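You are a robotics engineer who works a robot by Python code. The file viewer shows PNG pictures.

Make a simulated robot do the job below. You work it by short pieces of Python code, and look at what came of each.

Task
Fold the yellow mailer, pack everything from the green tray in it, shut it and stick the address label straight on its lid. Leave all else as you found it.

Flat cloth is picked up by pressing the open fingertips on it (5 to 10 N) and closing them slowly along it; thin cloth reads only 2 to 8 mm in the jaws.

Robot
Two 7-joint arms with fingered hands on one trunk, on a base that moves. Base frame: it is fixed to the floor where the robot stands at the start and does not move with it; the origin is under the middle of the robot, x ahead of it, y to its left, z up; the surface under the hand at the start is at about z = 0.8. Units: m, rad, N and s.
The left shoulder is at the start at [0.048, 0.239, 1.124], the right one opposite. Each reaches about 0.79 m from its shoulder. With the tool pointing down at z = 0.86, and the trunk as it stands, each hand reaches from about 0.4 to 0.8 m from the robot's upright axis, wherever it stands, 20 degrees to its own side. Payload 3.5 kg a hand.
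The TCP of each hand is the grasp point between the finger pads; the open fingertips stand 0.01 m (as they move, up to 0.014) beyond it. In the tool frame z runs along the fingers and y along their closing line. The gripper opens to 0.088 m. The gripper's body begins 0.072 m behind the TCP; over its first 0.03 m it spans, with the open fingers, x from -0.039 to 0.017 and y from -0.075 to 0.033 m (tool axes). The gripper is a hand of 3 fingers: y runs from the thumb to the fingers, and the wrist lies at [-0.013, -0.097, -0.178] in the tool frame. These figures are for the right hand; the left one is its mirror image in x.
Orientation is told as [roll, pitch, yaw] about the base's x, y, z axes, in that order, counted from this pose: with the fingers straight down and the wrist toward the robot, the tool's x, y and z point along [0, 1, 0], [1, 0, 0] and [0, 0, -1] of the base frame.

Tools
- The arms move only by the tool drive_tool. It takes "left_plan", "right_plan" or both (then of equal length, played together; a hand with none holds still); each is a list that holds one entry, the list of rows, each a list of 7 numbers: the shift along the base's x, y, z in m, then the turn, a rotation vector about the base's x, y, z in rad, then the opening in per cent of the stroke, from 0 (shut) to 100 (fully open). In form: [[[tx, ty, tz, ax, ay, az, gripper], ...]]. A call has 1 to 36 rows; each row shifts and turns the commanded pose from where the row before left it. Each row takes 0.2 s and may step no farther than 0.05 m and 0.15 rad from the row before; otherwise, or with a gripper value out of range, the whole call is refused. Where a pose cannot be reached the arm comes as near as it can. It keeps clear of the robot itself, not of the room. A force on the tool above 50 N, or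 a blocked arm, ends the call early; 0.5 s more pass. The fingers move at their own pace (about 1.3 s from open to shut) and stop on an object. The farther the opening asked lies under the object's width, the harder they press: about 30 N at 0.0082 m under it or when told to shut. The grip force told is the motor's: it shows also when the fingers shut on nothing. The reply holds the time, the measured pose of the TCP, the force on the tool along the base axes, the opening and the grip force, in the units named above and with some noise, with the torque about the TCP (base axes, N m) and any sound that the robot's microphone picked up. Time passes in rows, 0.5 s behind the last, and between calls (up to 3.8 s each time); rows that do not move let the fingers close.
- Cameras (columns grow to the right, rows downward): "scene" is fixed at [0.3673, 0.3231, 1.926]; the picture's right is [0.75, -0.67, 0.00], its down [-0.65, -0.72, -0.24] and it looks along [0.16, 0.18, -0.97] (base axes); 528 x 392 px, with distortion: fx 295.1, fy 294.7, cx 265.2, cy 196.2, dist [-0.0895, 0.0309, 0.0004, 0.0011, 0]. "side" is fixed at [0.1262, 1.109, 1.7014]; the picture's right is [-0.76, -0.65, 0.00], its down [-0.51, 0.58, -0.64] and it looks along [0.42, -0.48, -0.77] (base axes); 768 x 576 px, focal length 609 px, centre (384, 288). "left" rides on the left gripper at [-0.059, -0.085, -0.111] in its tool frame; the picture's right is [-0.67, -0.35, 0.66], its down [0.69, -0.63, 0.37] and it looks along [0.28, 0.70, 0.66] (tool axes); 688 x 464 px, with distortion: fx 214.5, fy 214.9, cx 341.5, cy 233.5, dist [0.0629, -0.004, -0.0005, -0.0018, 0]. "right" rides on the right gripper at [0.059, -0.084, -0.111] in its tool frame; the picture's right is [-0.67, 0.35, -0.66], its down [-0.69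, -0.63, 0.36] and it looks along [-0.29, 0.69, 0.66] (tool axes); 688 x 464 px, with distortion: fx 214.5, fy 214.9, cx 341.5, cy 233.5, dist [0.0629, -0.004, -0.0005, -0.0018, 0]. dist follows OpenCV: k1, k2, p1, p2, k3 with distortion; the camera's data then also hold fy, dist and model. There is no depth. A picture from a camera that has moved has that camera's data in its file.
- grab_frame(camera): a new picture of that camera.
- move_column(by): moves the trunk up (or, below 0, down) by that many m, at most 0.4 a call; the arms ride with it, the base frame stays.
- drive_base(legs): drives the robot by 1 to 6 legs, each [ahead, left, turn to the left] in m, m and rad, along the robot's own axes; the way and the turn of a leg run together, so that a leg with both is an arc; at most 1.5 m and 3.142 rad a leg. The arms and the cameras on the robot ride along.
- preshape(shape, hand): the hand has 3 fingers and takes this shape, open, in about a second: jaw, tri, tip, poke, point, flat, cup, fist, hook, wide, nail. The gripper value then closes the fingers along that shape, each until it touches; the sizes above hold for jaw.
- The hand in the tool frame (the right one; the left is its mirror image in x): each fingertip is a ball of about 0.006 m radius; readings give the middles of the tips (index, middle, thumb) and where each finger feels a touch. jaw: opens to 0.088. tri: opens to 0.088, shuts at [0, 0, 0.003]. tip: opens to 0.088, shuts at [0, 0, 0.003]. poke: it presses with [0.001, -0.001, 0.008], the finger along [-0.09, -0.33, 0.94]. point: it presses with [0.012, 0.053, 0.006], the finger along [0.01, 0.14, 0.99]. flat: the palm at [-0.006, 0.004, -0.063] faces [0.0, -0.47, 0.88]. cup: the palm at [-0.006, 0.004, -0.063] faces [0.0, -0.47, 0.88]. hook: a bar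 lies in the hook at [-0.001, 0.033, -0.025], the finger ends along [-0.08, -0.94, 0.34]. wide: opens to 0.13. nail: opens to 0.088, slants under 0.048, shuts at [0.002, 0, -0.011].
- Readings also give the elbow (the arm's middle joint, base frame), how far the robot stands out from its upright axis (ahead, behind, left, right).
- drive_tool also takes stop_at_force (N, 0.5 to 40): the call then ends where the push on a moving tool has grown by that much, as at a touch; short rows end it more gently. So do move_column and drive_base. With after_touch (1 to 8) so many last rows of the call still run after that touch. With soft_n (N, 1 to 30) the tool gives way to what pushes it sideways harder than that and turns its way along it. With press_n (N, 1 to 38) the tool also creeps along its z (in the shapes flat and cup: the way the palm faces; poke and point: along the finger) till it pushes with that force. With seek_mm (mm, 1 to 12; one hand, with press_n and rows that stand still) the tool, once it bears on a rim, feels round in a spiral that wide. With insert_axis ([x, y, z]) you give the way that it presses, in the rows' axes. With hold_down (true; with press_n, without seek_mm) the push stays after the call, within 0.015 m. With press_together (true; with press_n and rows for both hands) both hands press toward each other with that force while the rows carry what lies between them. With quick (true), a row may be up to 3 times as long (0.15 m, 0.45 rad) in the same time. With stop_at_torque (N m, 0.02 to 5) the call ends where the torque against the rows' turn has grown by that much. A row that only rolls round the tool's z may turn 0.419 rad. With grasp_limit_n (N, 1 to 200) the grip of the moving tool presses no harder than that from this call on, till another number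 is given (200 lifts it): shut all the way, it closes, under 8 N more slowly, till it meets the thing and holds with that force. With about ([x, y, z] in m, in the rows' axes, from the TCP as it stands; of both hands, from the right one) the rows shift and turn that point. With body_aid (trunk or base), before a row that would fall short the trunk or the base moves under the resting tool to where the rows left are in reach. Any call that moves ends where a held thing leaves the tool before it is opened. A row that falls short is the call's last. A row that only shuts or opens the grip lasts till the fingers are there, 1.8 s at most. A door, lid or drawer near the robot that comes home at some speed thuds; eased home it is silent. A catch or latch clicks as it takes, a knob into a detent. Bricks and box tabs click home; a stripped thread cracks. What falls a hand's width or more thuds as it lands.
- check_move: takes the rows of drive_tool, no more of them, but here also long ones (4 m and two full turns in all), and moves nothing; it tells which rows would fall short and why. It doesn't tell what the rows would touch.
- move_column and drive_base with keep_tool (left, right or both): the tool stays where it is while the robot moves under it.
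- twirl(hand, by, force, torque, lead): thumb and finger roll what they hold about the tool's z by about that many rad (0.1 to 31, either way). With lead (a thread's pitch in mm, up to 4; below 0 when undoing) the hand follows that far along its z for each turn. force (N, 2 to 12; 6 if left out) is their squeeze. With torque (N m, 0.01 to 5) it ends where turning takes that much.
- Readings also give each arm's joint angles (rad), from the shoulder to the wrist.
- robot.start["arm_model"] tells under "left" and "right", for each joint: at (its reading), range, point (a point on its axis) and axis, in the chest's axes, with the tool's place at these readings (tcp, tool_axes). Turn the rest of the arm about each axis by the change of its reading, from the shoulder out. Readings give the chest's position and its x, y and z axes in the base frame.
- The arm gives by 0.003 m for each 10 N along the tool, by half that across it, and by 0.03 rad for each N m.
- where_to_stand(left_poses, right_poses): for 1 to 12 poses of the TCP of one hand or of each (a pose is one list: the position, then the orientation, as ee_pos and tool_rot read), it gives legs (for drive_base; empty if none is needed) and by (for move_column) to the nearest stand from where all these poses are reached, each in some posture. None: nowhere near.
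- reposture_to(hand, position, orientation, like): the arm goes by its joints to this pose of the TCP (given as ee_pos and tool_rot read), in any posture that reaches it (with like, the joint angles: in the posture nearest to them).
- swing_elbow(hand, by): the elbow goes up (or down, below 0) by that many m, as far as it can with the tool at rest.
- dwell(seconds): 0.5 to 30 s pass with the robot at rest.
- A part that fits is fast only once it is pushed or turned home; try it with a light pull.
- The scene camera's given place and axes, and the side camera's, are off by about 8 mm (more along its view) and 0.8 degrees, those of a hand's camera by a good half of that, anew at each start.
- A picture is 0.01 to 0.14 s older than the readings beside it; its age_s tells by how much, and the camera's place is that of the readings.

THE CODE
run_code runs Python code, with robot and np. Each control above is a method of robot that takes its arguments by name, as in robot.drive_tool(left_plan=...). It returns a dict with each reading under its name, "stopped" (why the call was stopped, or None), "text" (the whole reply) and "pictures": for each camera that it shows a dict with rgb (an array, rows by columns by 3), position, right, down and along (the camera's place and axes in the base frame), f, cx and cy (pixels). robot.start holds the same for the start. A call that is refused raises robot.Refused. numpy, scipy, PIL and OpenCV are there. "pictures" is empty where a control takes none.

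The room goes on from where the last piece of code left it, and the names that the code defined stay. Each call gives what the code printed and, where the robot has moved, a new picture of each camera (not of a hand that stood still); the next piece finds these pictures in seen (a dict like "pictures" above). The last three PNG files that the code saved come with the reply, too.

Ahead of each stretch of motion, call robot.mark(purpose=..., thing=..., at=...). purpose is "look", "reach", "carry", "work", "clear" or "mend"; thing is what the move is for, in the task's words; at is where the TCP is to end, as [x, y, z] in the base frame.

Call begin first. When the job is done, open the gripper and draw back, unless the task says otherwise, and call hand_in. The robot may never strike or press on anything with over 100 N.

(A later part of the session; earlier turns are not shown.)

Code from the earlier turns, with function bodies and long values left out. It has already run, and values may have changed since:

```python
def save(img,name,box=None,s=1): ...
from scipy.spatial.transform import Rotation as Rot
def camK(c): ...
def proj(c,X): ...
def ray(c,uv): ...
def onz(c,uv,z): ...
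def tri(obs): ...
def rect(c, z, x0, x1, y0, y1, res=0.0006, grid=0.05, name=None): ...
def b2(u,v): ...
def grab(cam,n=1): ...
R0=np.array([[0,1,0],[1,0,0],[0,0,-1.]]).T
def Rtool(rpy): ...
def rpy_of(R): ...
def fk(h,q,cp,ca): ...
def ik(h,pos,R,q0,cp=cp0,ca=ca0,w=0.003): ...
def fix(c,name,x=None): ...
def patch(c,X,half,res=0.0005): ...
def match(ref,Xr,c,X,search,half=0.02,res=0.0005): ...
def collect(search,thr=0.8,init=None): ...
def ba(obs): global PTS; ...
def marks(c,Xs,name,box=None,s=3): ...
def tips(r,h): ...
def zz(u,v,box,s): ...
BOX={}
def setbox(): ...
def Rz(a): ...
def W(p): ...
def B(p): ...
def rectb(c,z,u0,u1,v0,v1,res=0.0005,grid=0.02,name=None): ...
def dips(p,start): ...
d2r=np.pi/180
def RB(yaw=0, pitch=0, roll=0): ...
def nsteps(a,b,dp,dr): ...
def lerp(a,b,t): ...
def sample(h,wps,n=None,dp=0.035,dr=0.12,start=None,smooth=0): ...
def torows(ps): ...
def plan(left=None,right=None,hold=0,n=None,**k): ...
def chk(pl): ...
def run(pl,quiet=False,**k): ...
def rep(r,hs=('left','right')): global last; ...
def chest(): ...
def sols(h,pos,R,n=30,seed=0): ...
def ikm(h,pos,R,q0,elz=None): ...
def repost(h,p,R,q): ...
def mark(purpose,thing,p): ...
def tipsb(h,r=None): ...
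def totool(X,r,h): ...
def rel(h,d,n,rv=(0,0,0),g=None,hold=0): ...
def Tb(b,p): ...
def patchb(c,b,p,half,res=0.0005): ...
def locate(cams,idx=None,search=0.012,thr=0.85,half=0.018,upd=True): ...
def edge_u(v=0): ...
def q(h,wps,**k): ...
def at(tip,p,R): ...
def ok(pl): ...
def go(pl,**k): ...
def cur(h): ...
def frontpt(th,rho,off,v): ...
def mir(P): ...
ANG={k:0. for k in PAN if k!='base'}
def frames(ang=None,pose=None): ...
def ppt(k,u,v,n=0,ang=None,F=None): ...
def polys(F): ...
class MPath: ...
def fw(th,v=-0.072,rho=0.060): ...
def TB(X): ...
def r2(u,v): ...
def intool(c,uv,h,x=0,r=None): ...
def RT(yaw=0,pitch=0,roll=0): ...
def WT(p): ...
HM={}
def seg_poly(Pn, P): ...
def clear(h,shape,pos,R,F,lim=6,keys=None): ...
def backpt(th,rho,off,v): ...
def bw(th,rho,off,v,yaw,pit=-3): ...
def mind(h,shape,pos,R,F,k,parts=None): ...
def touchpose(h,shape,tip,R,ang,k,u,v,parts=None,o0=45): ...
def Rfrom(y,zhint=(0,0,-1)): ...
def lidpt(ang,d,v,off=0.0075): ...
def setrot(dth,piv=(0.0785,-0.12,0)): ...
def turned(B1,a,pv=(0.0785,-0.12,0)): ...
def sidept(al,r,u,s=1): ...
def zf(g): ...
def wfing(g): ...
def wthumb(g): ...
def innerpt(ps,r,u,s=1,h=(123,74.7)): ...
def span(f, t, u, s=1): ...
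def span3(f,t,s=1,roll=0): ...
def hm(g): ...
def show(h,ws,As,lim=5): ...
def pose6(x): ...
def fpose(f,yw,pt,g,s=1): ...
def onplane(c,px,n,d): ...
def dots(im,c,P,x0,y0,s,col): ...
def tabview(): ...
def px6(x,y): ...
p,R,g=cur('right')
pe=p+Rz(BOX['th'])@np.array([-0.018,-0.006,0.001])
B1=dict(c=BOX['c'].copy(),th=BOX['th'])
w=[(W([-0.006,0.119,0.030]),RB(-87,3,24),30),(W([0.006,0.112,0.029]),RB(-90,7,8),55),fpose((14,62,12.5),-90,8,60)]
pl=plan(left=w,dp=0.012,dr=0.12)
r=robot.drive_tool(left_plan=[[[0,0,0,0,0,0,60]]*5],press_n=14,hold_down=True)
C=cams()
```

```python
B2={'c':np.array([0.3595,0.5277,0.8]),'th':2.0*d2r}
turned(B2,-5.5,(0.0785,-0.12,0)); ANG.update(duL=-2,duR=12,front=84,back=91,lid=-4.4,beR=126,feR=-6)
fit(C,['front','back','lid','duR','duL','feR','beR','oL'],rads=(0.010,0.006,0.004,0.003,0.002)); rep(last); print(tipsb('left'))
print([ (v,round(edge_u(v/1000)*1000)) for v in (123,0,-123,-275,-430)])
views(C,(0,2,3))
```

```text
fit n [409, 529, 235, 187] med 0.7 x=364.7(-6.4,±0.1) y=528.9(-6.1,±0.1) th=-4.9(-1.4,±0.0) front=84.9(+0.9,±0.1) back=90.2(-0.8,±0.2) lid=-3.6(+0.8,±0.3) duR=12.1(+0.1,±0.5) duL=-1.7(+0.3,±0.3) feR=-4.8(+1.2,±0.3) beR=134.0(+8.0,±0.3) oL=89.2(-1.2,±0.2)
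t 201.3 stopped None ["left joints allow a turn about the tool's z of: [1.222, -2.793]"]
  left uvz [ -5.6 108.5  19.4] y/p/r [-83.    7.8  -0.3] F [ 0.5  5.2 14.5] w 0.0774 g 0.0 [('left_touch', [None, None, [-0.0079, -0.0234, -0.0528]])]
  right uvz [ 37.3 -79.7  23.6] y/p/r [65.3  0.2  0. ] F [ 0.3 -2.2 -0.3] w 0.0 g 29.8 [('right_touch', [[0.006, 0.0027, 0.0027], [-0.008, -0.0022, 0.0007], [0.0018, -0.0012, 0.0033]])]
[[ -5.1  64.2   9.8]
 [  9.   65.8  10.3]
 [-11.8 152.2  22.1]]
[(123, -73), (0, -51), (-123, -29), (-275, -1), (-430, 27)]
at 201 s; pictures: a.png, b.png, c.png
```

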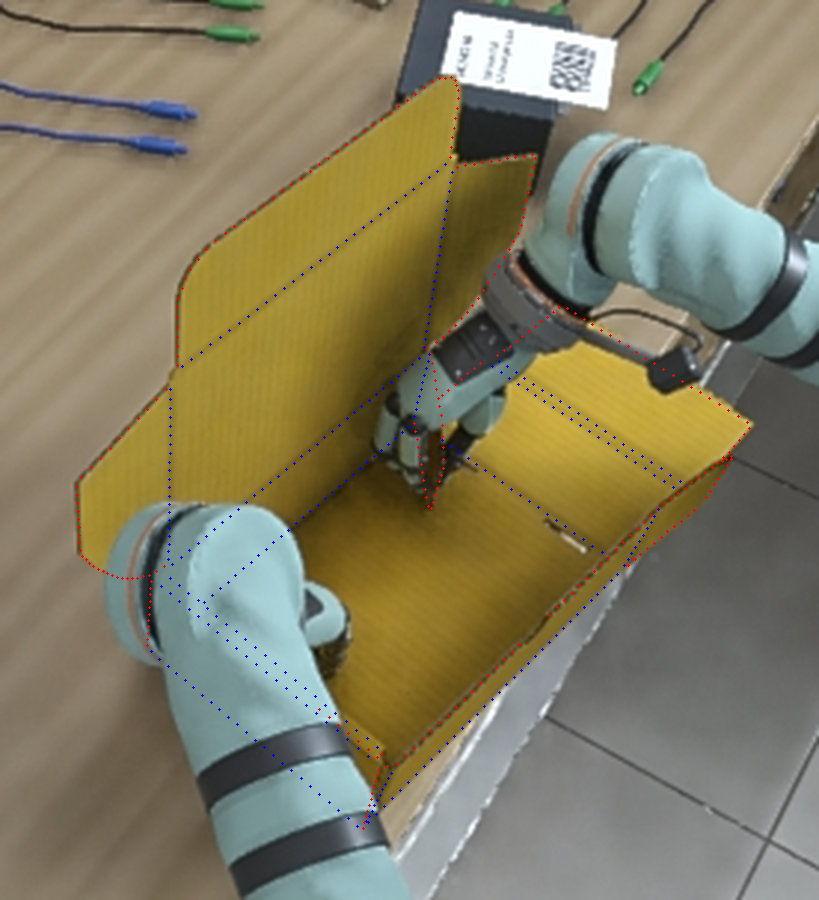

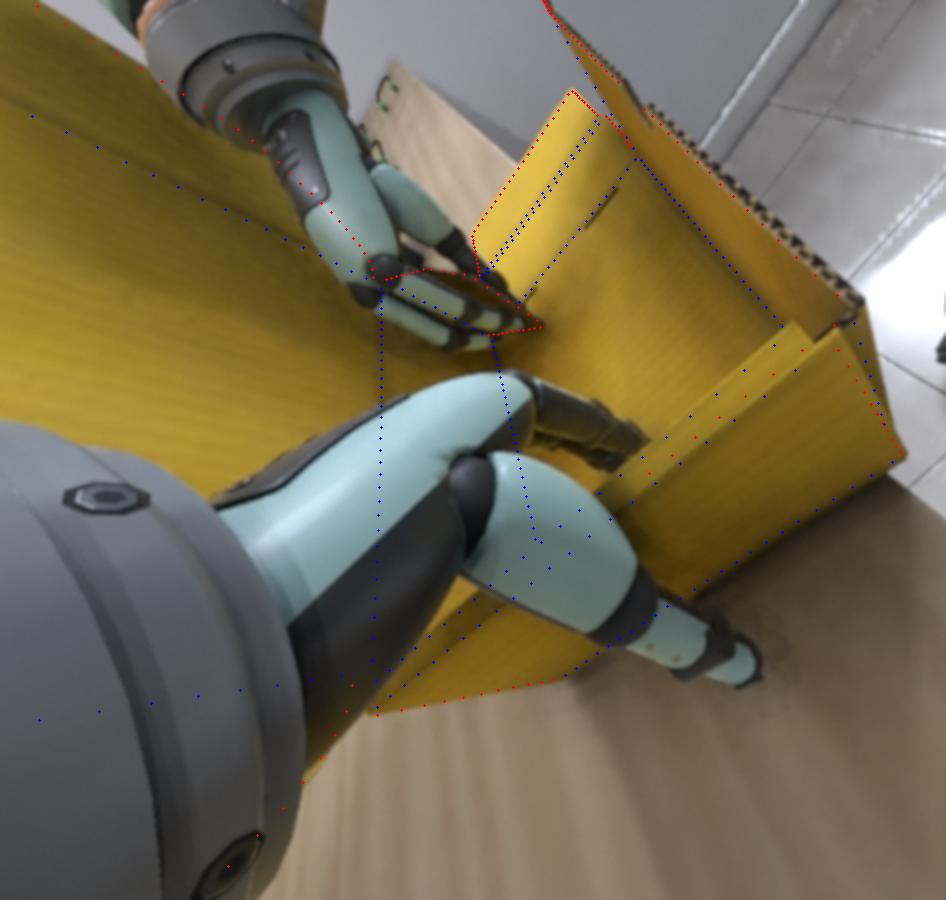

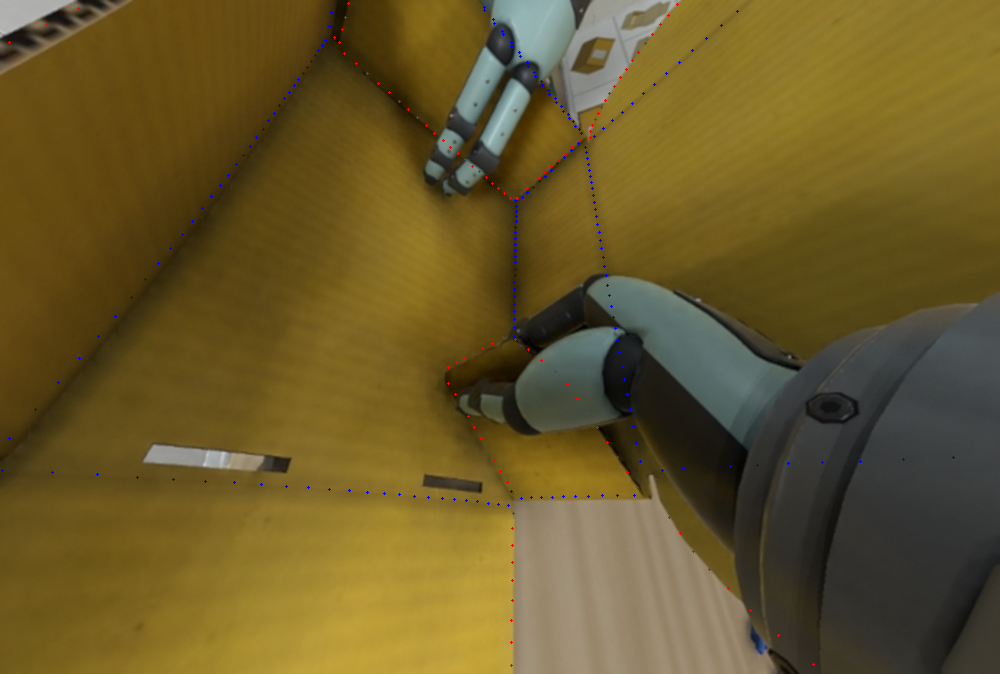

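```python
def jf(g): return np.array([-0.002,0.006+0.00044*g,0.003])
def jt(g): return np.array([0,-0.006-0.00044*g,0.0025])
def hmj(g): return HM['jaw'](0.88*g)
def showr(ws,As,lim=5,h='right'):
    for x,A in zip(ws,As):
        e=Rot.from_matrix(Rz(-BOX['th'])@x[1]@R0.T).as_euler('ZXY',degrees=True)
        print((B(x[0])*1000).round(),e[[0,2,1]].round(),round(x[2]),clear(h,hmj(x[2]),x[0],x[1],frames(dict(ANG,**A)),lim))
def P(tip,p,yw,pt,ro,g):
    Rk=RB(yw,pt,ro); return (at(tip(g) if callable(tip) else tip,np.array(p,float)/1000,Rk),Rk,g)
def bept(ph,r,z): a=ph*d2r; return (78.5-r*np.sin(a)+7.5*np.cos(a),-120-r*np.cos(a)-7.5*np.sin(a),z)
w1=[P(jt,bept(132,57,24),72,0,-6,45),P(jt,bept(136,57,28),88,0,-18,48),P(jt,bept(152,57,32),93,0,-24,48),P(jt,bept(168,57,35),95,0,-28,48)]
showr(w1,[dict(beR=x) for x in (132,136,152,168)],10)
w2=[P(jt,(35,-80,50),95,0,-28,48),P(jt,(20,-100,100),92,0,-30,48),P(jf,(40,-145,175),90,0,-35,48)]
showr(w2,[dict(beR=x) for x in (130,88,88)],12)
w3=[P(jf,(66,-148,186),90,0,-38,48),P(jf,(142,-148,170),90,0,-38,48)]
showr(w3,[dict(beR=88),dict(beR=88,lid=-35,duR=5)],12)
def fept(ph,r,z,fr=85):
    return ppt('feR',-80-z,-120-r,-7.8,ang=dict(ANG,feR=ph,front=fr))*1000
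w4=[P(jf,(30,-190,135),85,0,-15,80),P(jf,(-75,-225,85),80,0,0,100),P(jf,fept(-5,66,48)+[-22,-8,12],80,0,0,100)]
showr(w4,[dict(beR=88,lid=-18)]*3,12)
ph=(0,30,60,90,120,145,168)
w5=[P(jf,fept(a,58,46)+np.array([-7*np.cos(a*d2r),0,0]),yw,0,ro,100) for a,yw,ro in zip(ph,(80,80,82,85,88,90,92),(0,0,0,0,2,5,8))]
showr(w5,[dict(beR=88,lid=-18,feR=a) for a in ph],8)
print(q('right',w1+w2+w3+w4+w5,dp=0.05,dr=0.15))
print('left hand capsules vs right:')
def handgap(ha,pa,sa,hb,pb,sb):
    best=(9e9,'')
    def pts(h,p,s):
        mx=np.array([-1 if h=='left' else 1,1,1]); t=np.linspace(0,1,10)[:,None]
        return [(k,(np.array(a)*(1-t)+np.array(b)*t)*mx@p[1].T+p[0]*1000,r) for k,(a,b,r) in s.items()]
    for ka,Xa,ra in pts(ha,pa,sa):
        for kb,Xb,rb in pts(hb,pb,sb):
            d=np.linalg.norm(Xa[:,None]-Xb[None],axis=2).min()-ra-rb
            if d<best[0]: best=(round(d),ka+'-'+kb)
    return best
print([handgap('right',x,hmj(x[2]),'left',cur('left'),hm(60)) for x in w1+w5[-2:]])
```

```text
[ 39. -63.  26.] [72. -0. -6.] 45 ['thenar-beR 2-', 'th-beR -1-']
[ 34. -57.  30.] [ 88.  -0. -18.] 48 ['thenar-beR 9-', 'th-beR -1-']
[ 43. -46.  34.] [ 93.   0. -24.] 48 ['th-beR -1-']
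[ 56. -39.  37.] [ 95.   0. -28.] 48 ['mid2-back 8+', 'th-beR -1-']
[ 31. -53.  52.] [ 95.   0. -28.] 48 ['th-beR -8-']
[ 18. -73. 102.] [ 92.   0. -30.] 48 []
[  37. -172.  176.] [ 90.   0. -35.] 48 []
[  63. -175.  187.] [ 90.  -0. -38.] 48 ['idx2-duR 8+', 'mid2-duR -2+']
[ 139. -175.  171.] [ 90.  -0. -38.] 48 ['idx2-duR -6+', 'mid2-duR -8-']
[  24. -231.  137.] [ 85.  -0. -15.] 80 []
[ -86. -274.   88.] [80.  0.  0.] 100 []
[-130. -242.   63.] [80.  0.  0.] 100 []
[-109. -227.   50.] [80.  0.  0.] 100 ['mid2-feR -1-']
[ -79. -223.   52.] [80.  0.  0.] 100 ['mid2-feR -0-']
[ -50. -205.   55.] [82.  0.  0.] 100 ['idx2-feR 4-', 'mid2-feR -1-']
[ -33. -177.   56.] [85.  0.  0.] 100 ['idx2-feR -1-', 'mid2-feR 1-']
[ -30. -148.   55.] [88.  0.  2.] 100 ['idx2-feR -2-', 'mid2-feR 6-']
[ -41. -127.   54.] [90.  0.  5.] 100 ['idx2-feR -1-']
[ -57. -115.   52.] [92.  0.  8.] 100 ['idx2-feR 0-']
(22, 'every row is in reach')
left hand capsules vs right:
[(81, 'idx1-mid1'), (72, 'idx1-mid1'), (63, 'idx1-mid1'), (60, 'idx1-mid1'), (129, 'mid2-idx1'), (122, 'mid2-idx1')]
at 201 s; pictures: scene, side
```

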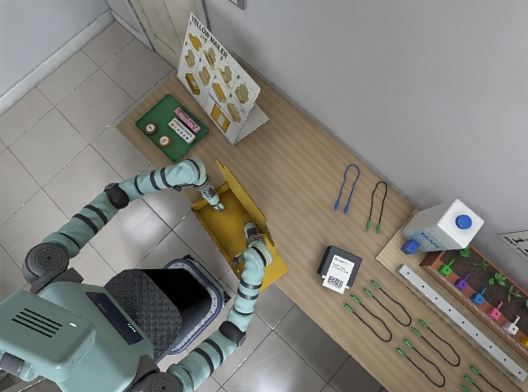

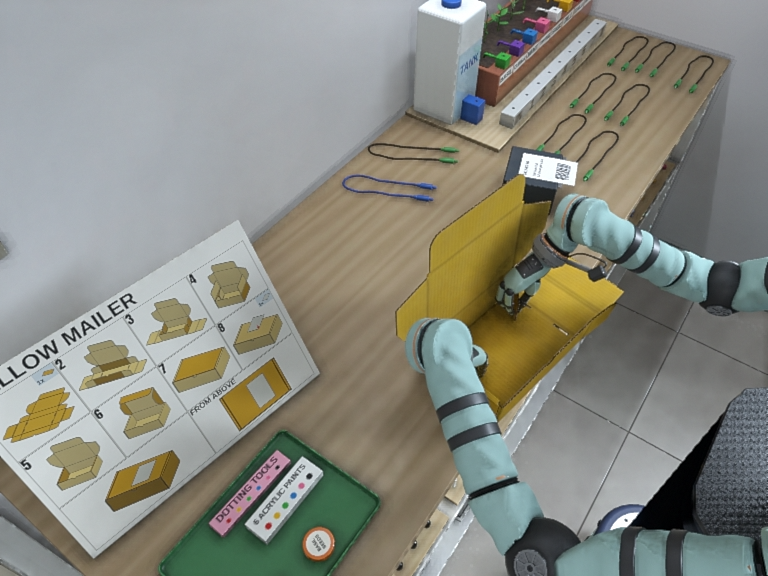

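```python
w1[-1]=P(jt,bept(170,57,35),95,0,-28,48)
mark('work','yellow mailer (crease the right rear ear)',w1[-1][0])
r=go(plan(right=w1,dp=0.008,dr=0.1))
w2=[P(jt,(38,-76,60),95,0,-28,48),P(jt,(20,-100,104),92,0,-30,48),P(jf,(40,-145,175),90,0,-35,48)]
mark('work','yellow mailer (lean the lid back, out of the side wall\'s way)',w3[-1][0])
pa=sample('right',w2+w3[:1],dp=0.035,smooth=1); pb=sample('right',w3[1:],dp=0.015,start=pa[-1])
r=go({'right':torows(pa+pb[1:])}); rep(r,['left'])
ANG.update(beR=88,lid=-30,duR=3,back=87)
C=cams(); views(C,(0,1,2))
```

```text
t 203.8 stopped None ["right joints allow a turn about the tool's z of: [1.047, -3.84]"]
  right uvz [ 59.1 -36.5  38. ] y/p/r [ 95.   -0.3 -28.2] F [0.2 0.  0.4] w 0.0433 g 0.0 [('right_touch', [None, None, [-0.0049, -0.0317, 0.0085]])]
t 206.9 stopped None ["right joints allow a turn about the tool's z of: [1.571, -3.665]"]
  right uvz [ 137.2 -176.8  169.9] y/p/r [ 89.8  -0.1 -38. ] F [-2.5 -0.2 -0.7] w 0.042 g 0.0 [('right_touch', [None, [-0.0128, 0.0283, 0.0077], None])]
t 206.9 stopped None ["right joints allow a turn about the tool's z of: [1.571, -3.665]"]
  left uvz [ -6.5 106.1  18.5] y/p/r [-82.8   6.9   0.2] F [ 2.2  1.4 13.3] w 0.0793 g 0.1 [('left_touch', [None, [0.0082, 0.0481, 0.0088], [-0.0079, -0.019, -0.0539]])]
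at 207 s; pictures: scene, right, side, a.png, b.png, c.png
```

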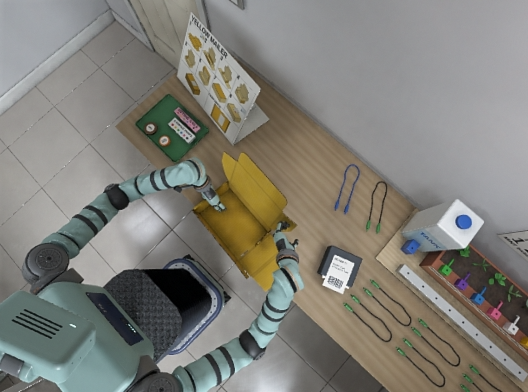

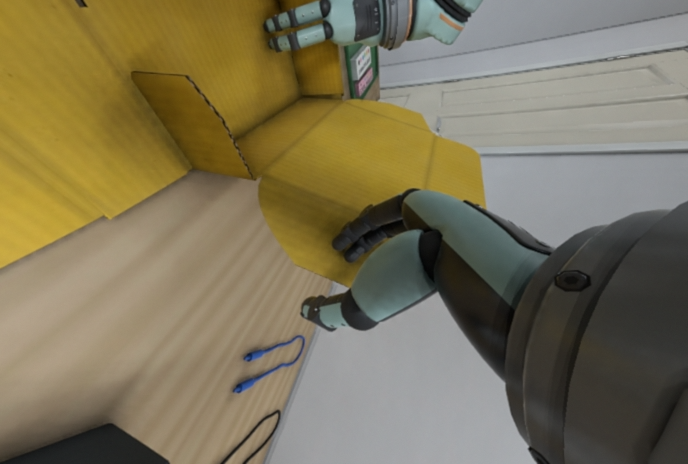

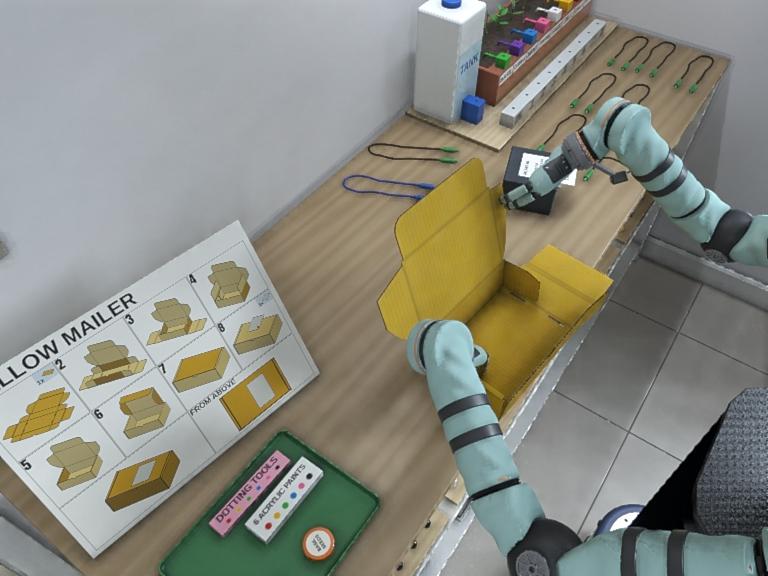

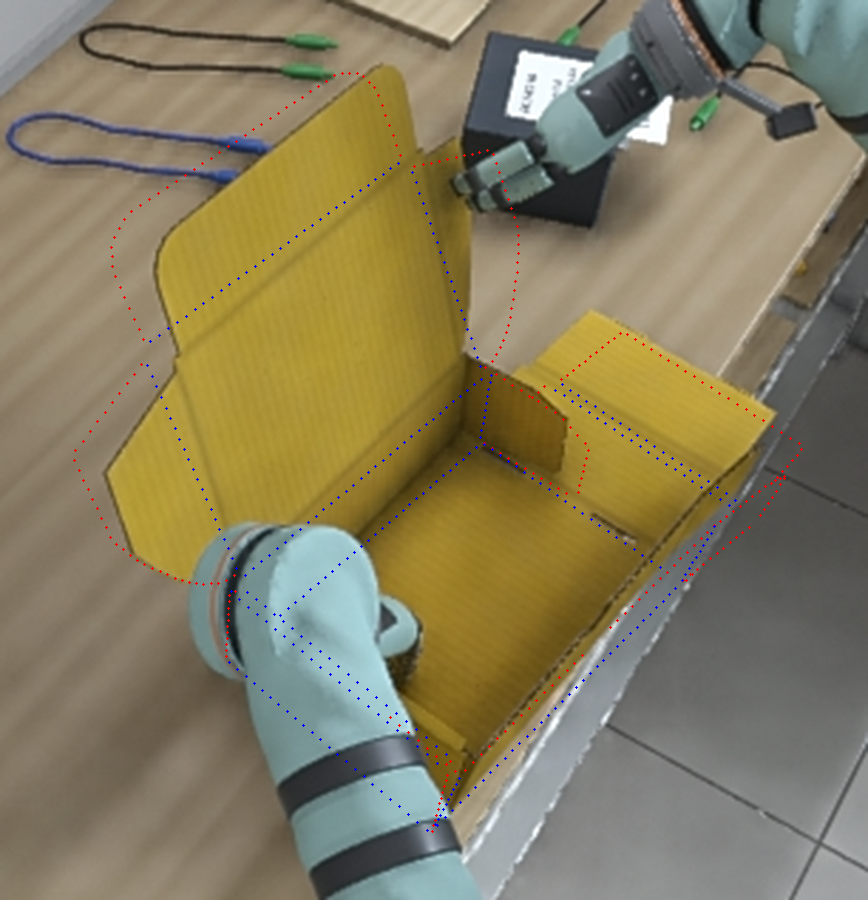

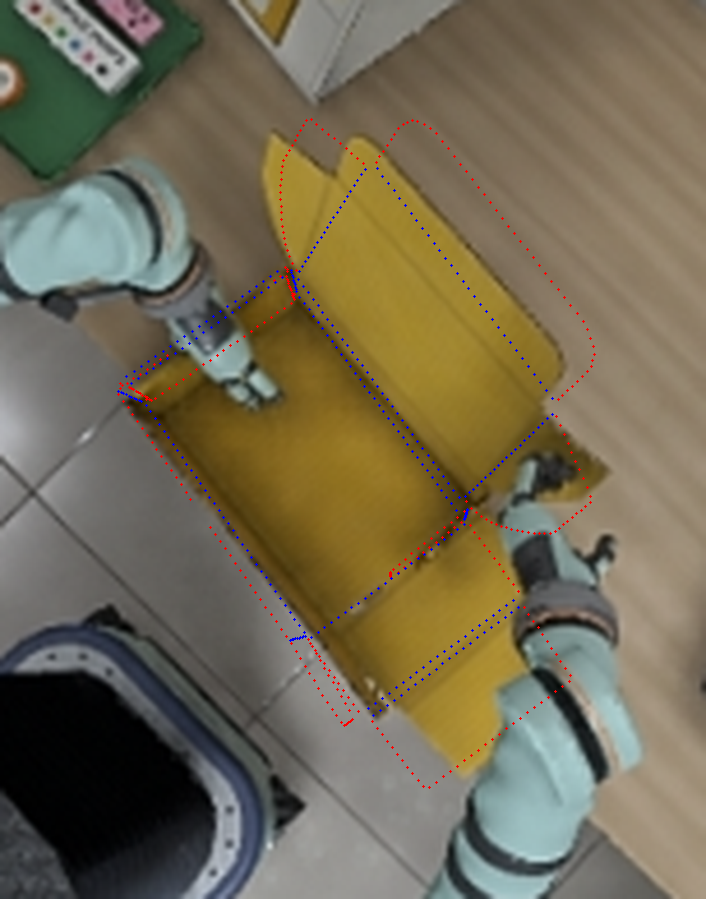

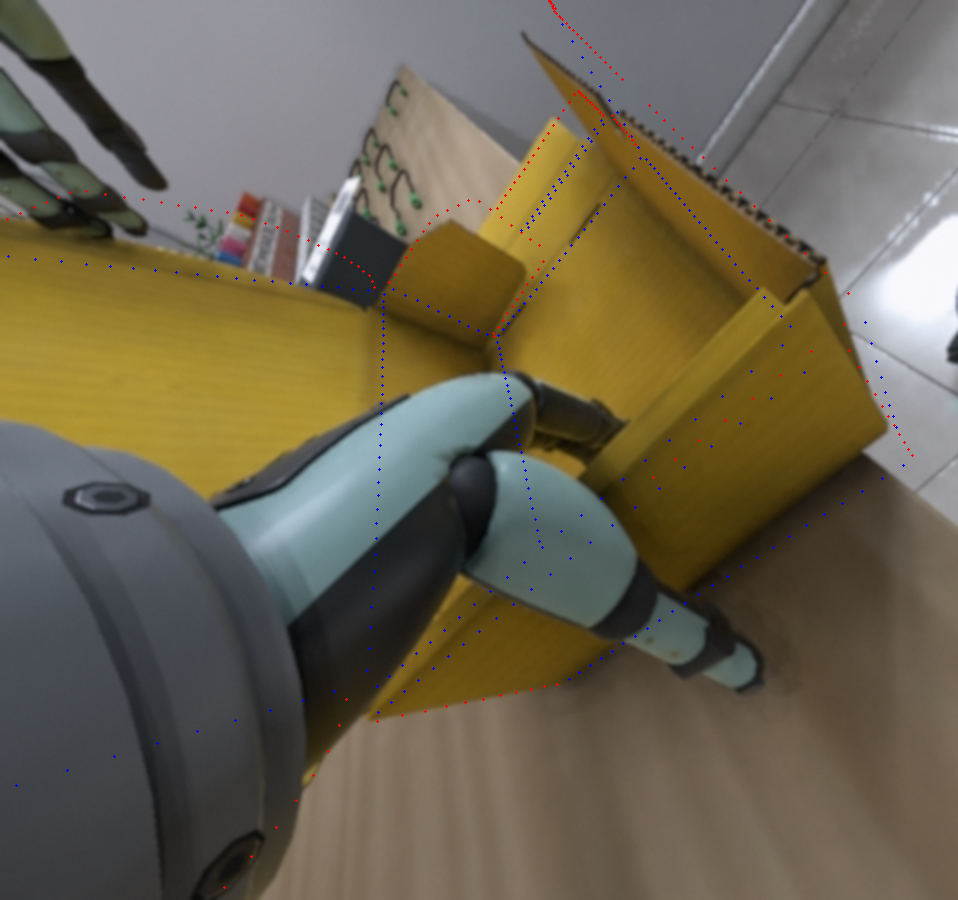

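```python
B1=dict(c=BOX['c'].copy(),th=BOX['th']); turned(B1,4,(0.02,0.08,0)); ANG.update(lid=-20,duR=-22,back=86,beR=86)
fit(C,['front','back','lid','duR','duL','feR','beR','oL'],rads=(0.012,0.008,0.005,0.003,0.002)); rep(last); print(tipsb('left'),tipsb('right'))
print([ (v,round(edge_u(v/1000)*1000)) for v in (123,0,-123,-275,-430)])
views(C,(0,2,3))
```

```text
fit n [493, 571, 284, 265] med 0.71 x=372.9(+2.6,±0.1) y=522.2(-5.1,±0.1) th=-0.5(+0.4,±0.0) front=85.1(+0.3,±0.1) back=84.8(-1.2,±0.2) lid=-14.5(+5.5,±0.2) duR=-18.8(+3.2,±0.2) duL=-1.3(+0.4,±0.3) feR=-5.6(-0.9,±0.4) beR=86.8(+0.8,±0.3) oL=89.5(+0.3,±0.2)
t 206.9 stopped None ["right joints allow a turn about the tool's z of: [1.571, -3.665]"]
  left uvz [ -6.5 112.9  18.5] y/p/r [-87.1   6.9   0.2] F [ 2.3  1.2 13.3] w 0.0793 g 0.1 [('left_touch', [None, [0.0082, 0.0481, 0.0088], [-0.0079, -0.019, -0.0539]])]
  right uvz [ 115.2 -180.1  169.9] y/p/r [ 85.4  -0.1 -38. ] F [-2.5 -0.  -0.7] w 0.042 g 0.0 [('right_touch', [None, [-0.0128, 0.0283, 0.0077], None])]
[[ -9.2  68.6   9.6]
 [  6.7  67.8  10.3]
 [ -8.7 159.3  20.4]] [[ 116.1 -153.7  164.9]
 [ 126.3 -153.2  173.2]
 [ 114.  -208.3  167.5]]
[(123, -71), (0, -58), (-123, -45), (-275, -29), (-430, -13)]
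at 207 s; pictures: a.png, b.png, c.png
```

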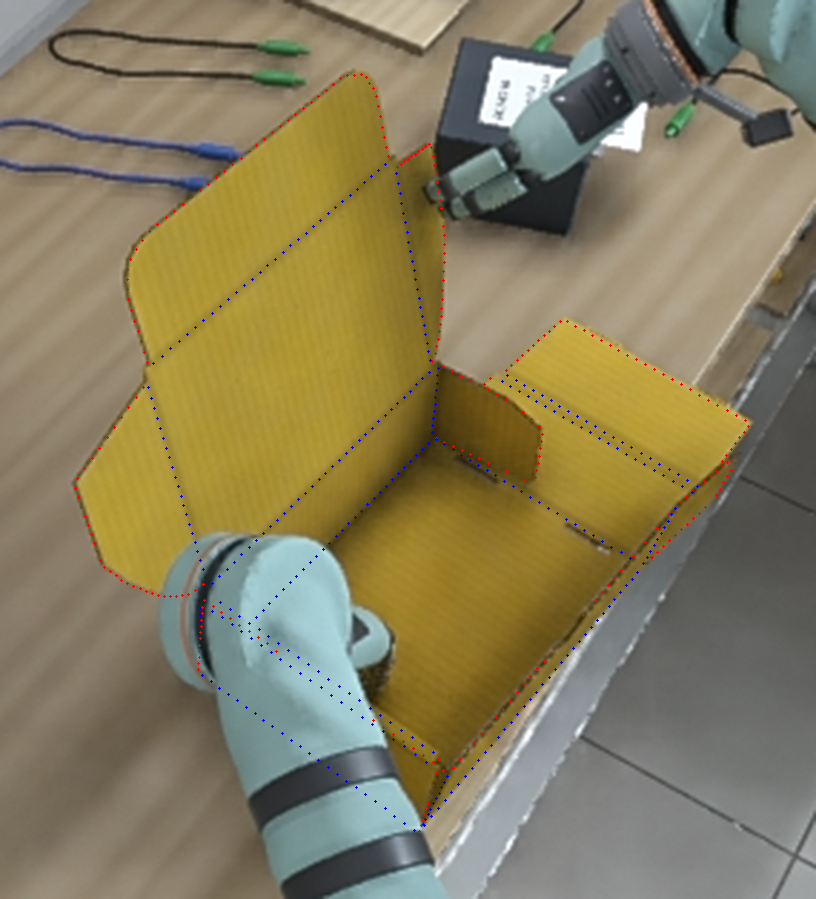

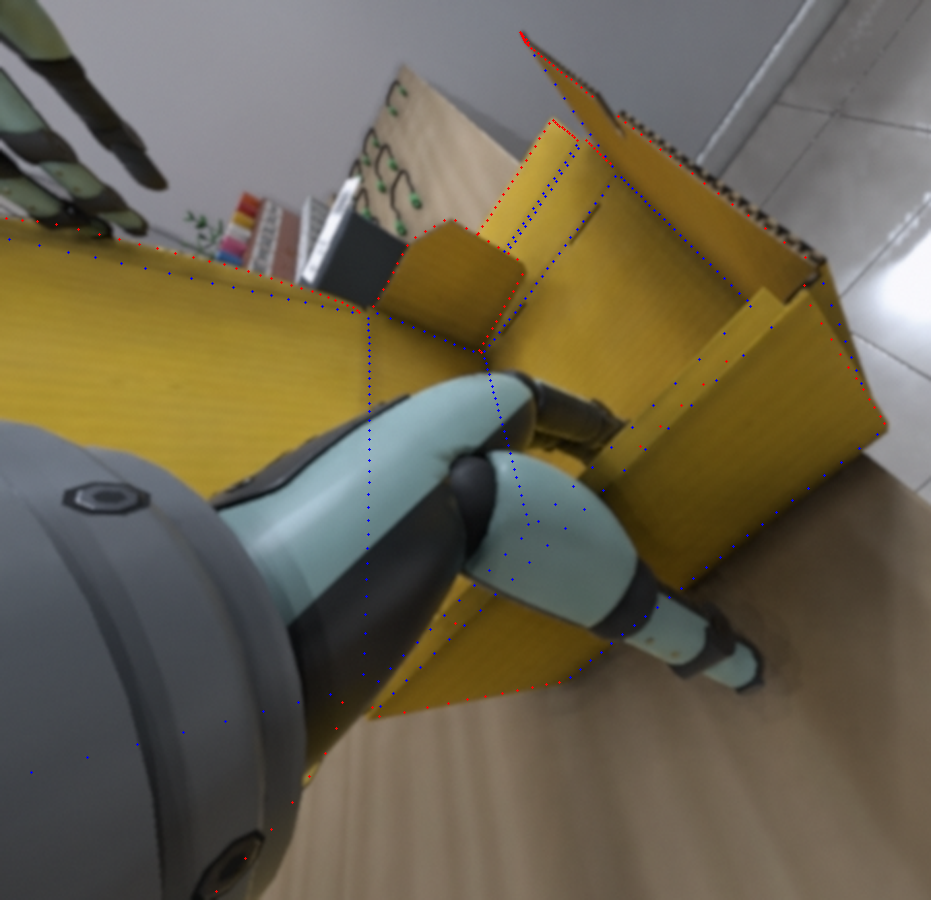

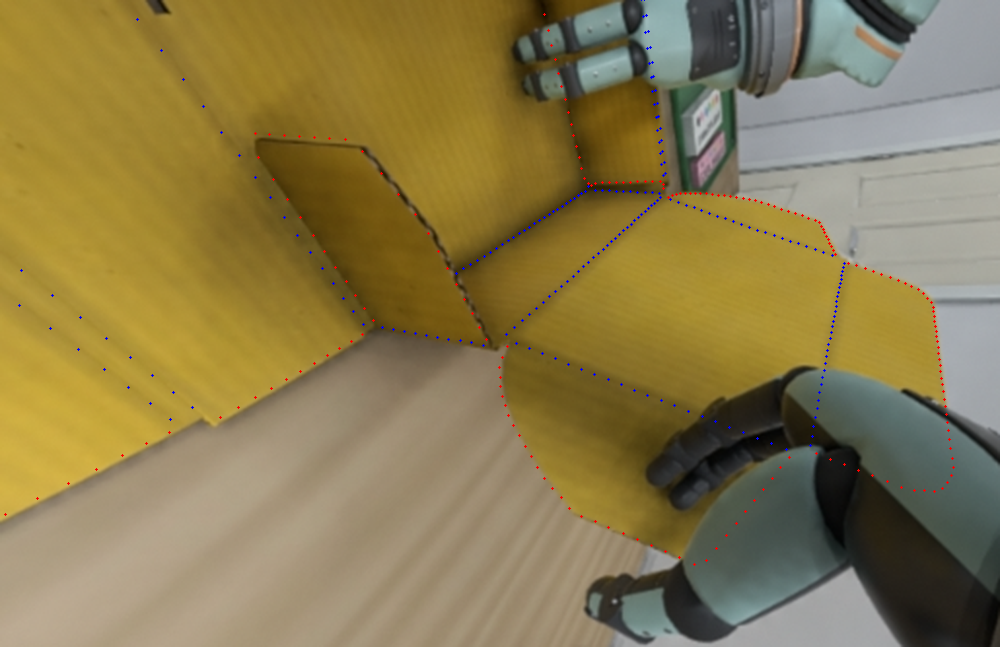

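```python
w4=[P(jf,(30,-185,140),85,0,-18,80),P(jf,(-75,-225,92),80,0,0,100),P(jf,fept(-5,62,48)+[-24,-6,16],80,0,0,100)]
w5=[P(jf,fept(a,58,46)+np.array([-7*np.cos(a*d2r),0,0]),yw,0,ro,100) for a,yw,ro in zip((0,30,60,90,120,145,169),(80,80,82,85,88,90,92),(0,0,0,0,2,5,8))]
A=dict(ANG,lid=-5,duR=0)
pa=sample('right',w4,smooth=1)
for s in pa: print((B(s[0])*1000).round(),clear('right',hmj(s[2]),s[0],s[1],frames(A),12))
pb=sample('right',w5,dp=0.014,start=pa[-1])
mark('reach','yellow mailer (right front ear)',w4[-1][0])
assert ok({'right':torows(pa+pb[1:])})
r=run({'right':torows(pa)})
mark('work','yellow mailer (crease the right front ear)',w5[-1][0])
r=go(plan(right=w5,dp=0.014)); rep(r,['left'])
ANG.update(lid=-5,duR=0,feR=166)
C=cams(); fit(C,['front','back','lid','duR','feR','beR'],rads=(0.008,0.005,0.003,0.002)); views(C,(0,2,3))
print([ (v,round(edge_u(v/1000)*1000)) for v in (123,0,-123,-275,-430)])
```

```text
[ 116. -180.  170.] ['idx1-duR 4+', 'idx2-duR -7+', 'mid1-duR -5+', 'mid2-duR -7-']
[  87. -194.  161.] ['idx2-duR 5+', 'mid2-duR -5+']
[  58. -209.  153.] []
[  29. -223.  143.] []
[   0. -236.  132.] []
[ -28. -249.  120.] []
[ -56. -261.  108.] []
[ -84. -266.   95.] []
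[-108. -255.   81.] []
[-132. -236.   67.] []
t 209.3 stopped None ["right joints allow a turn about the tool's z of: [1.047, -4.189]"]
  right uvz [-131.5 -237.9   67.8] y/p/r [80.1 -0.2  0. ] F [-0.2 -0.1 -0.2] w 0.0806 g 0.1 
t 212.8 stopped None ["right joints allow a turn about the tool's z of: [1.745, -1.222]"]
  right uvz [ -58.8 -113.4   51.6] y/p/r [91.9  0.2  7.7] F [-0.2  0.6 -0.3] w 0.0797 g 0.0 [('right_touch', [[0.0097, 0.052, 0.0033], None, None])]
t 212.8 stopped None ["right joints allow a turn about the tool's z of: [1.745, -1.222]"]
  left uvz [ -4.6 114.   17.5] y/p/r [-87.4   6.8   0.1] F [ 0.9 -1.9 14. ] w 0.0774 g 0.0 [('left_touch', [None, [0.008, 0.0474, 0.0098], None])]
fit n [479, 526, 245, 286] med 0.72 x=372.8(-0.1,±0.1) y=522.0(-0.2,±0.1) th=-0.6(-0.1,±0.0) front=85.9(+0.8,±0.1) back=85.7(+0.9,±0.2) lid=-4.5(+0.5,±0.3) duR=-1.3(-1.3,±0.3) feR=168.0(+2.0,±0.2) beR=86.3(-0.5,±0.3)
[(123, -71), (0, -58), (-123, -45), (-275, -29), (-430, -12)]
at 213 s; pictures: scene, right, side, a.png, b.png, c.png
```

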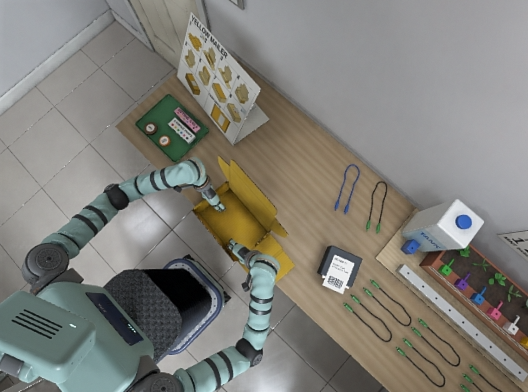

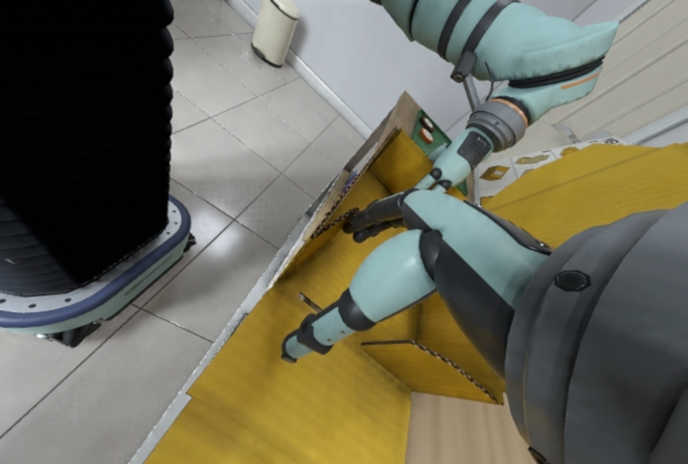

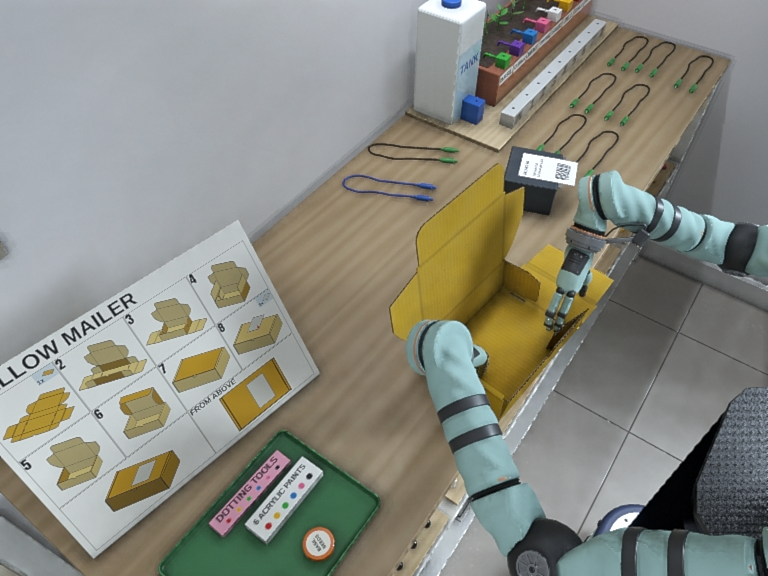

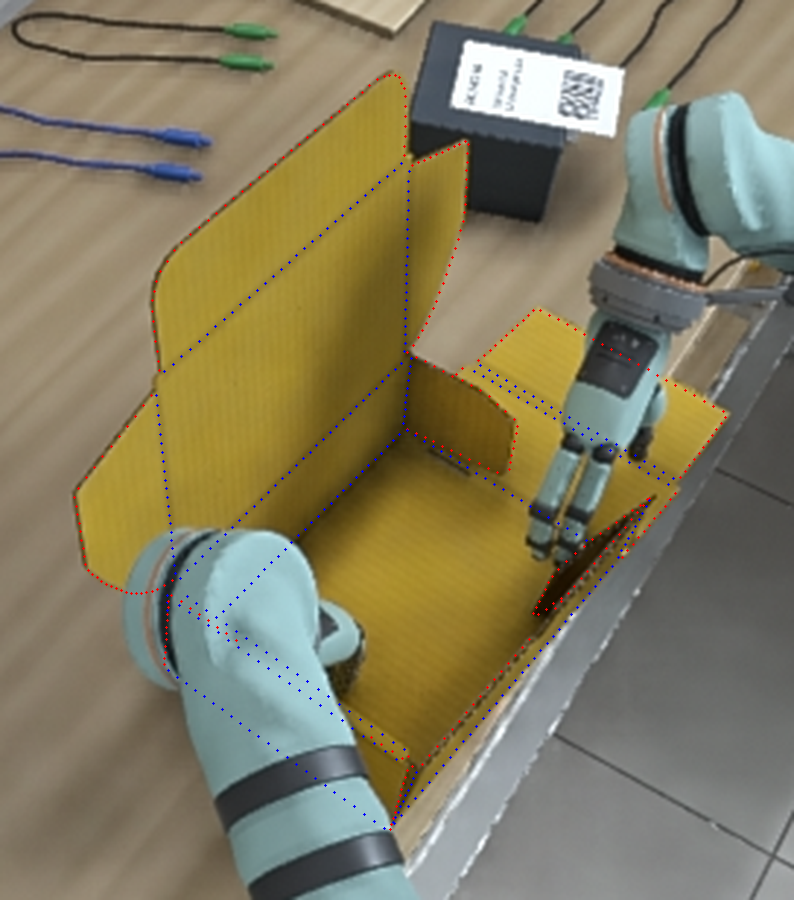

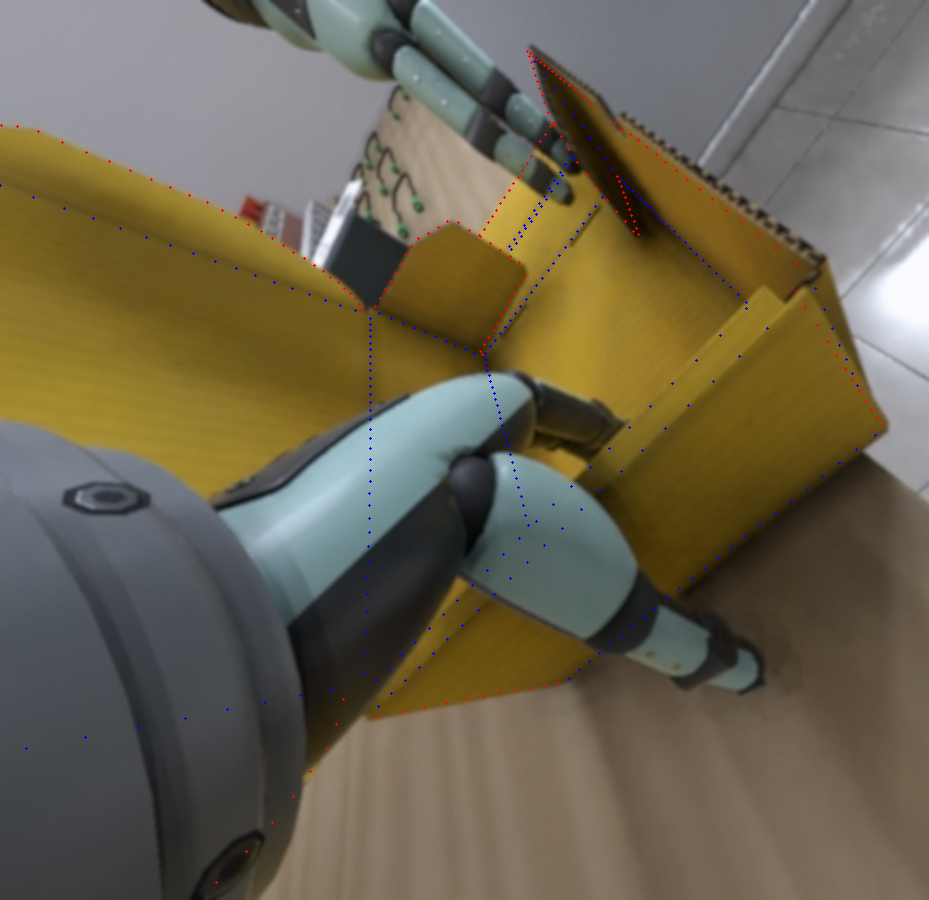

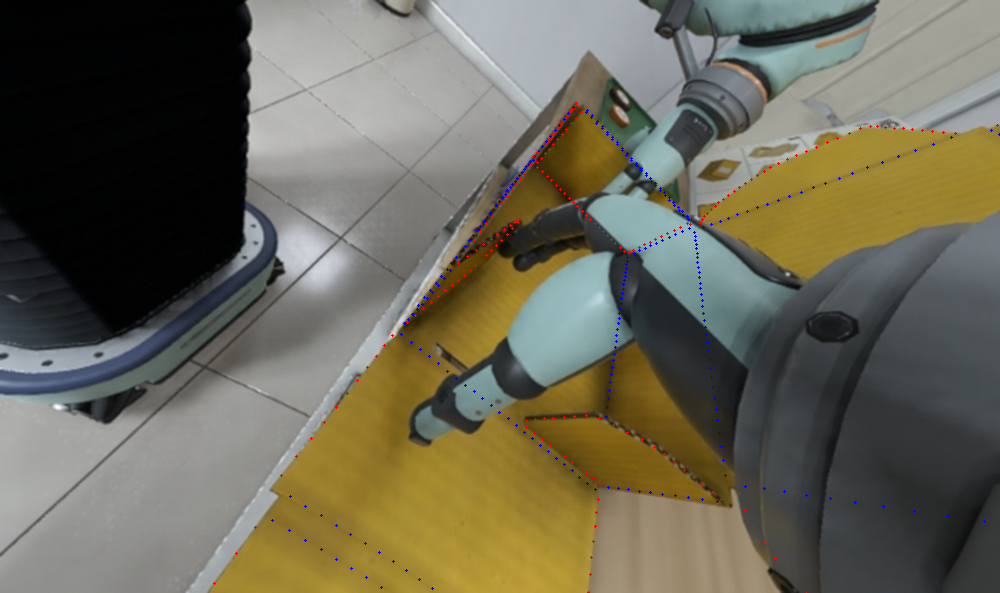

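```python
A=dict(ANG,feR=87)
wa=[P(jf,(-45,-72,78),90,0,6,100),P(jf,(-42,-105,108),87,-4,2,100),P(jf,(-56,-200,100),82,-18,0,100),P(jf,(-58,-296,35),78,-36,0,100),P(jf,(-56,-298,-24),78,-42,0,100)]
pa=sample('right',wa,smooth=1,dp=0.035)
wb=[P(jf,(-56,-264,-26),78,-42,0,100)]
steps=((0,141,-56,78,-42),(15,139,-56,78,-42),(30,136,-55,79,-40),(45,133,-48,82,-37),(60,130,-32,85,-33),(75,128,-12,88,-29),(84,128,0,90,-27))
for al,r_,u,yw,pt in steps: wb.append(P(jf,sidept(al,r_,u,-1)*1000,yw,pt,0,100))
pb=sample('right',wb,dp=0.018,start=pa[-1])
for s in pa+pb[1:4]: print((B(s[0])*1000).round(),[x for x in clear('right',hmj(100),s[0],s[1],frames(A),12) if 'table' not in x],'mid',(TB(s[0]+s[1]@np.array([-0.009,0.05,0.003]))*1000).round(),'thumb',(TB(s[0]+s[1]@jt(100))*1000).round(),'wrist',(TB(s[0]+s[1]@np.array([-0.013,-0.097,-0.178]))*1000).round())
for st,w in zip(steps,wb[1:]): print(st[0],clear('right',hmj(100),w[0],w[1],frames(dict(A,oR=st[0])),8),'thumb',(TB(w[0]+w[1]@jt(100))*1000).round(),'wrist',(TB(w[0]+w[1]@np.array([-0.013,-0.097,-0.178]))*1000).round())
print(ok({'right':torows(pa+pb[1:])}))
```

```text
[ -59. -113.   52.] ['idx2-front 10+'] mid [-178.  -63.   47.] thumb [-194. -162.   49.] wrist [-160. -211.  227.]
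[ -50. -126.   78.] [] mid [-168.  -77.   75.] thumb [-188. -175.   75.] wrist [-162. -227.  253.]
[ -48. -148.   96.] [] mid [-167.  -99.   96.] thumb [-190. -196.   91.] wrist [-175. -256.  268.]
[ -51. -176.  101.] [] mid [-171. -127.  104.] thumb [-198. -224.   92.] wrist [-192. -295.  265.]
[ -57. -206.   96.] [] mid [-179. -158.  104.] thumb [-208. -252.   84.] wrist [-210. -336.  251.]
[ -62. -236.   87.] [] mid [-186. -189.   98.] thumb [-217. -280.   71.] wrist [-226. -377.  230.]
[ -65. -263.   72.] [] mid [-191. -217.   87.] thumb [-223. -305.   51.] wrist [-239. -414.  203.]
[ -67. -288.   52.] [] mid [-195. -243.   71.] thumb [-228. -327.   27.] wrist [-249. -447.  169.]
[ -68. -312.   30.] [] mid [-198. -269.   53.] thumb [-232. -348.    2.] wrist [-258. -479.  133.]
[ -68. -330.    6.] [] mid [-200. -289.   33.] thumb [-234. -364.  -25.] wrist [-265. -504.   95.]
[ -67. -336.  -23.] [] mid [-201. -297.    6.] thumb [-233. -368.  -56.] wrist [-268. -515.   54.]
[ -66. -336.  -55.] [] mid [-200. -298.  -24.] thumb [-232. -366.  -91.] wrist [-267. -518.   12.]
[ -66. -318.  -56.] [] mid [-198. -280.  -25.] thumb [-230. -349.  -92.] wrist [-266. -501.   11.]
[ -66. -302.  -56.] ['idx1-iR 9-', 'idx2-iR 7-', 'mid1-iR 10-', 'mid2-iR 6-'] mid [-196. -264.  -24.] thumb [-228. -332.  -91.] wrist [-264. -485.   12.]
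[ -66. -302.  -38.] ['idx1-iR 12+', 'idx2-iR -7-', 'mid2-iR -7-'] mid [-196. -264.   -7.] thumb [-228. -332.  -73.] wrist [-264. -485.   30.]
0 ['idx1-table 8', 'idx2-iR -8+', 'idx2-table -12', 'mid2-iR -8-', 'mid2-table -12', 'thenar-table -41', 'th-table -79', 'flange-table -20', 'cam-table -27'] thumb [-228. -332.  -73.] wrist [-264. -485.   30.]
15 ['idx2-iR -6-', 'mid2-iR -5-', 'thenar-table -5', 'th-table -42'] thumb [-228. -328.  -36.] wrist [-263. -480.   66.]
30 ['idx2-iR -3-', 'mid2-iR -3-', 'th-table -7'] thumb [-224. -316.   -1.] wrist [-257. -465.  107.]
45 ['idx2-iR -1-', 'mid2-iR 0-'] thumb [-212. -299.   31.] wrist [-235. -444.  146.]
60 ['idx2-iR -1-', 'mid2-iR 1-'] thumb [-190. -278.   56.] wrist [-204. -416.  182.]
75 ['idx2-iR -0-', 'mid2-iR 0-'] thumb [-163. -253.   75.] wrist [-168. -383.  210.]
84 ['idx2-iR -0-', 'mid2-iR -0-'] thumb [-146. -237.   83.] wrist [-146. -362.  223.]
True
at 215 s; pictures: scene, side
```

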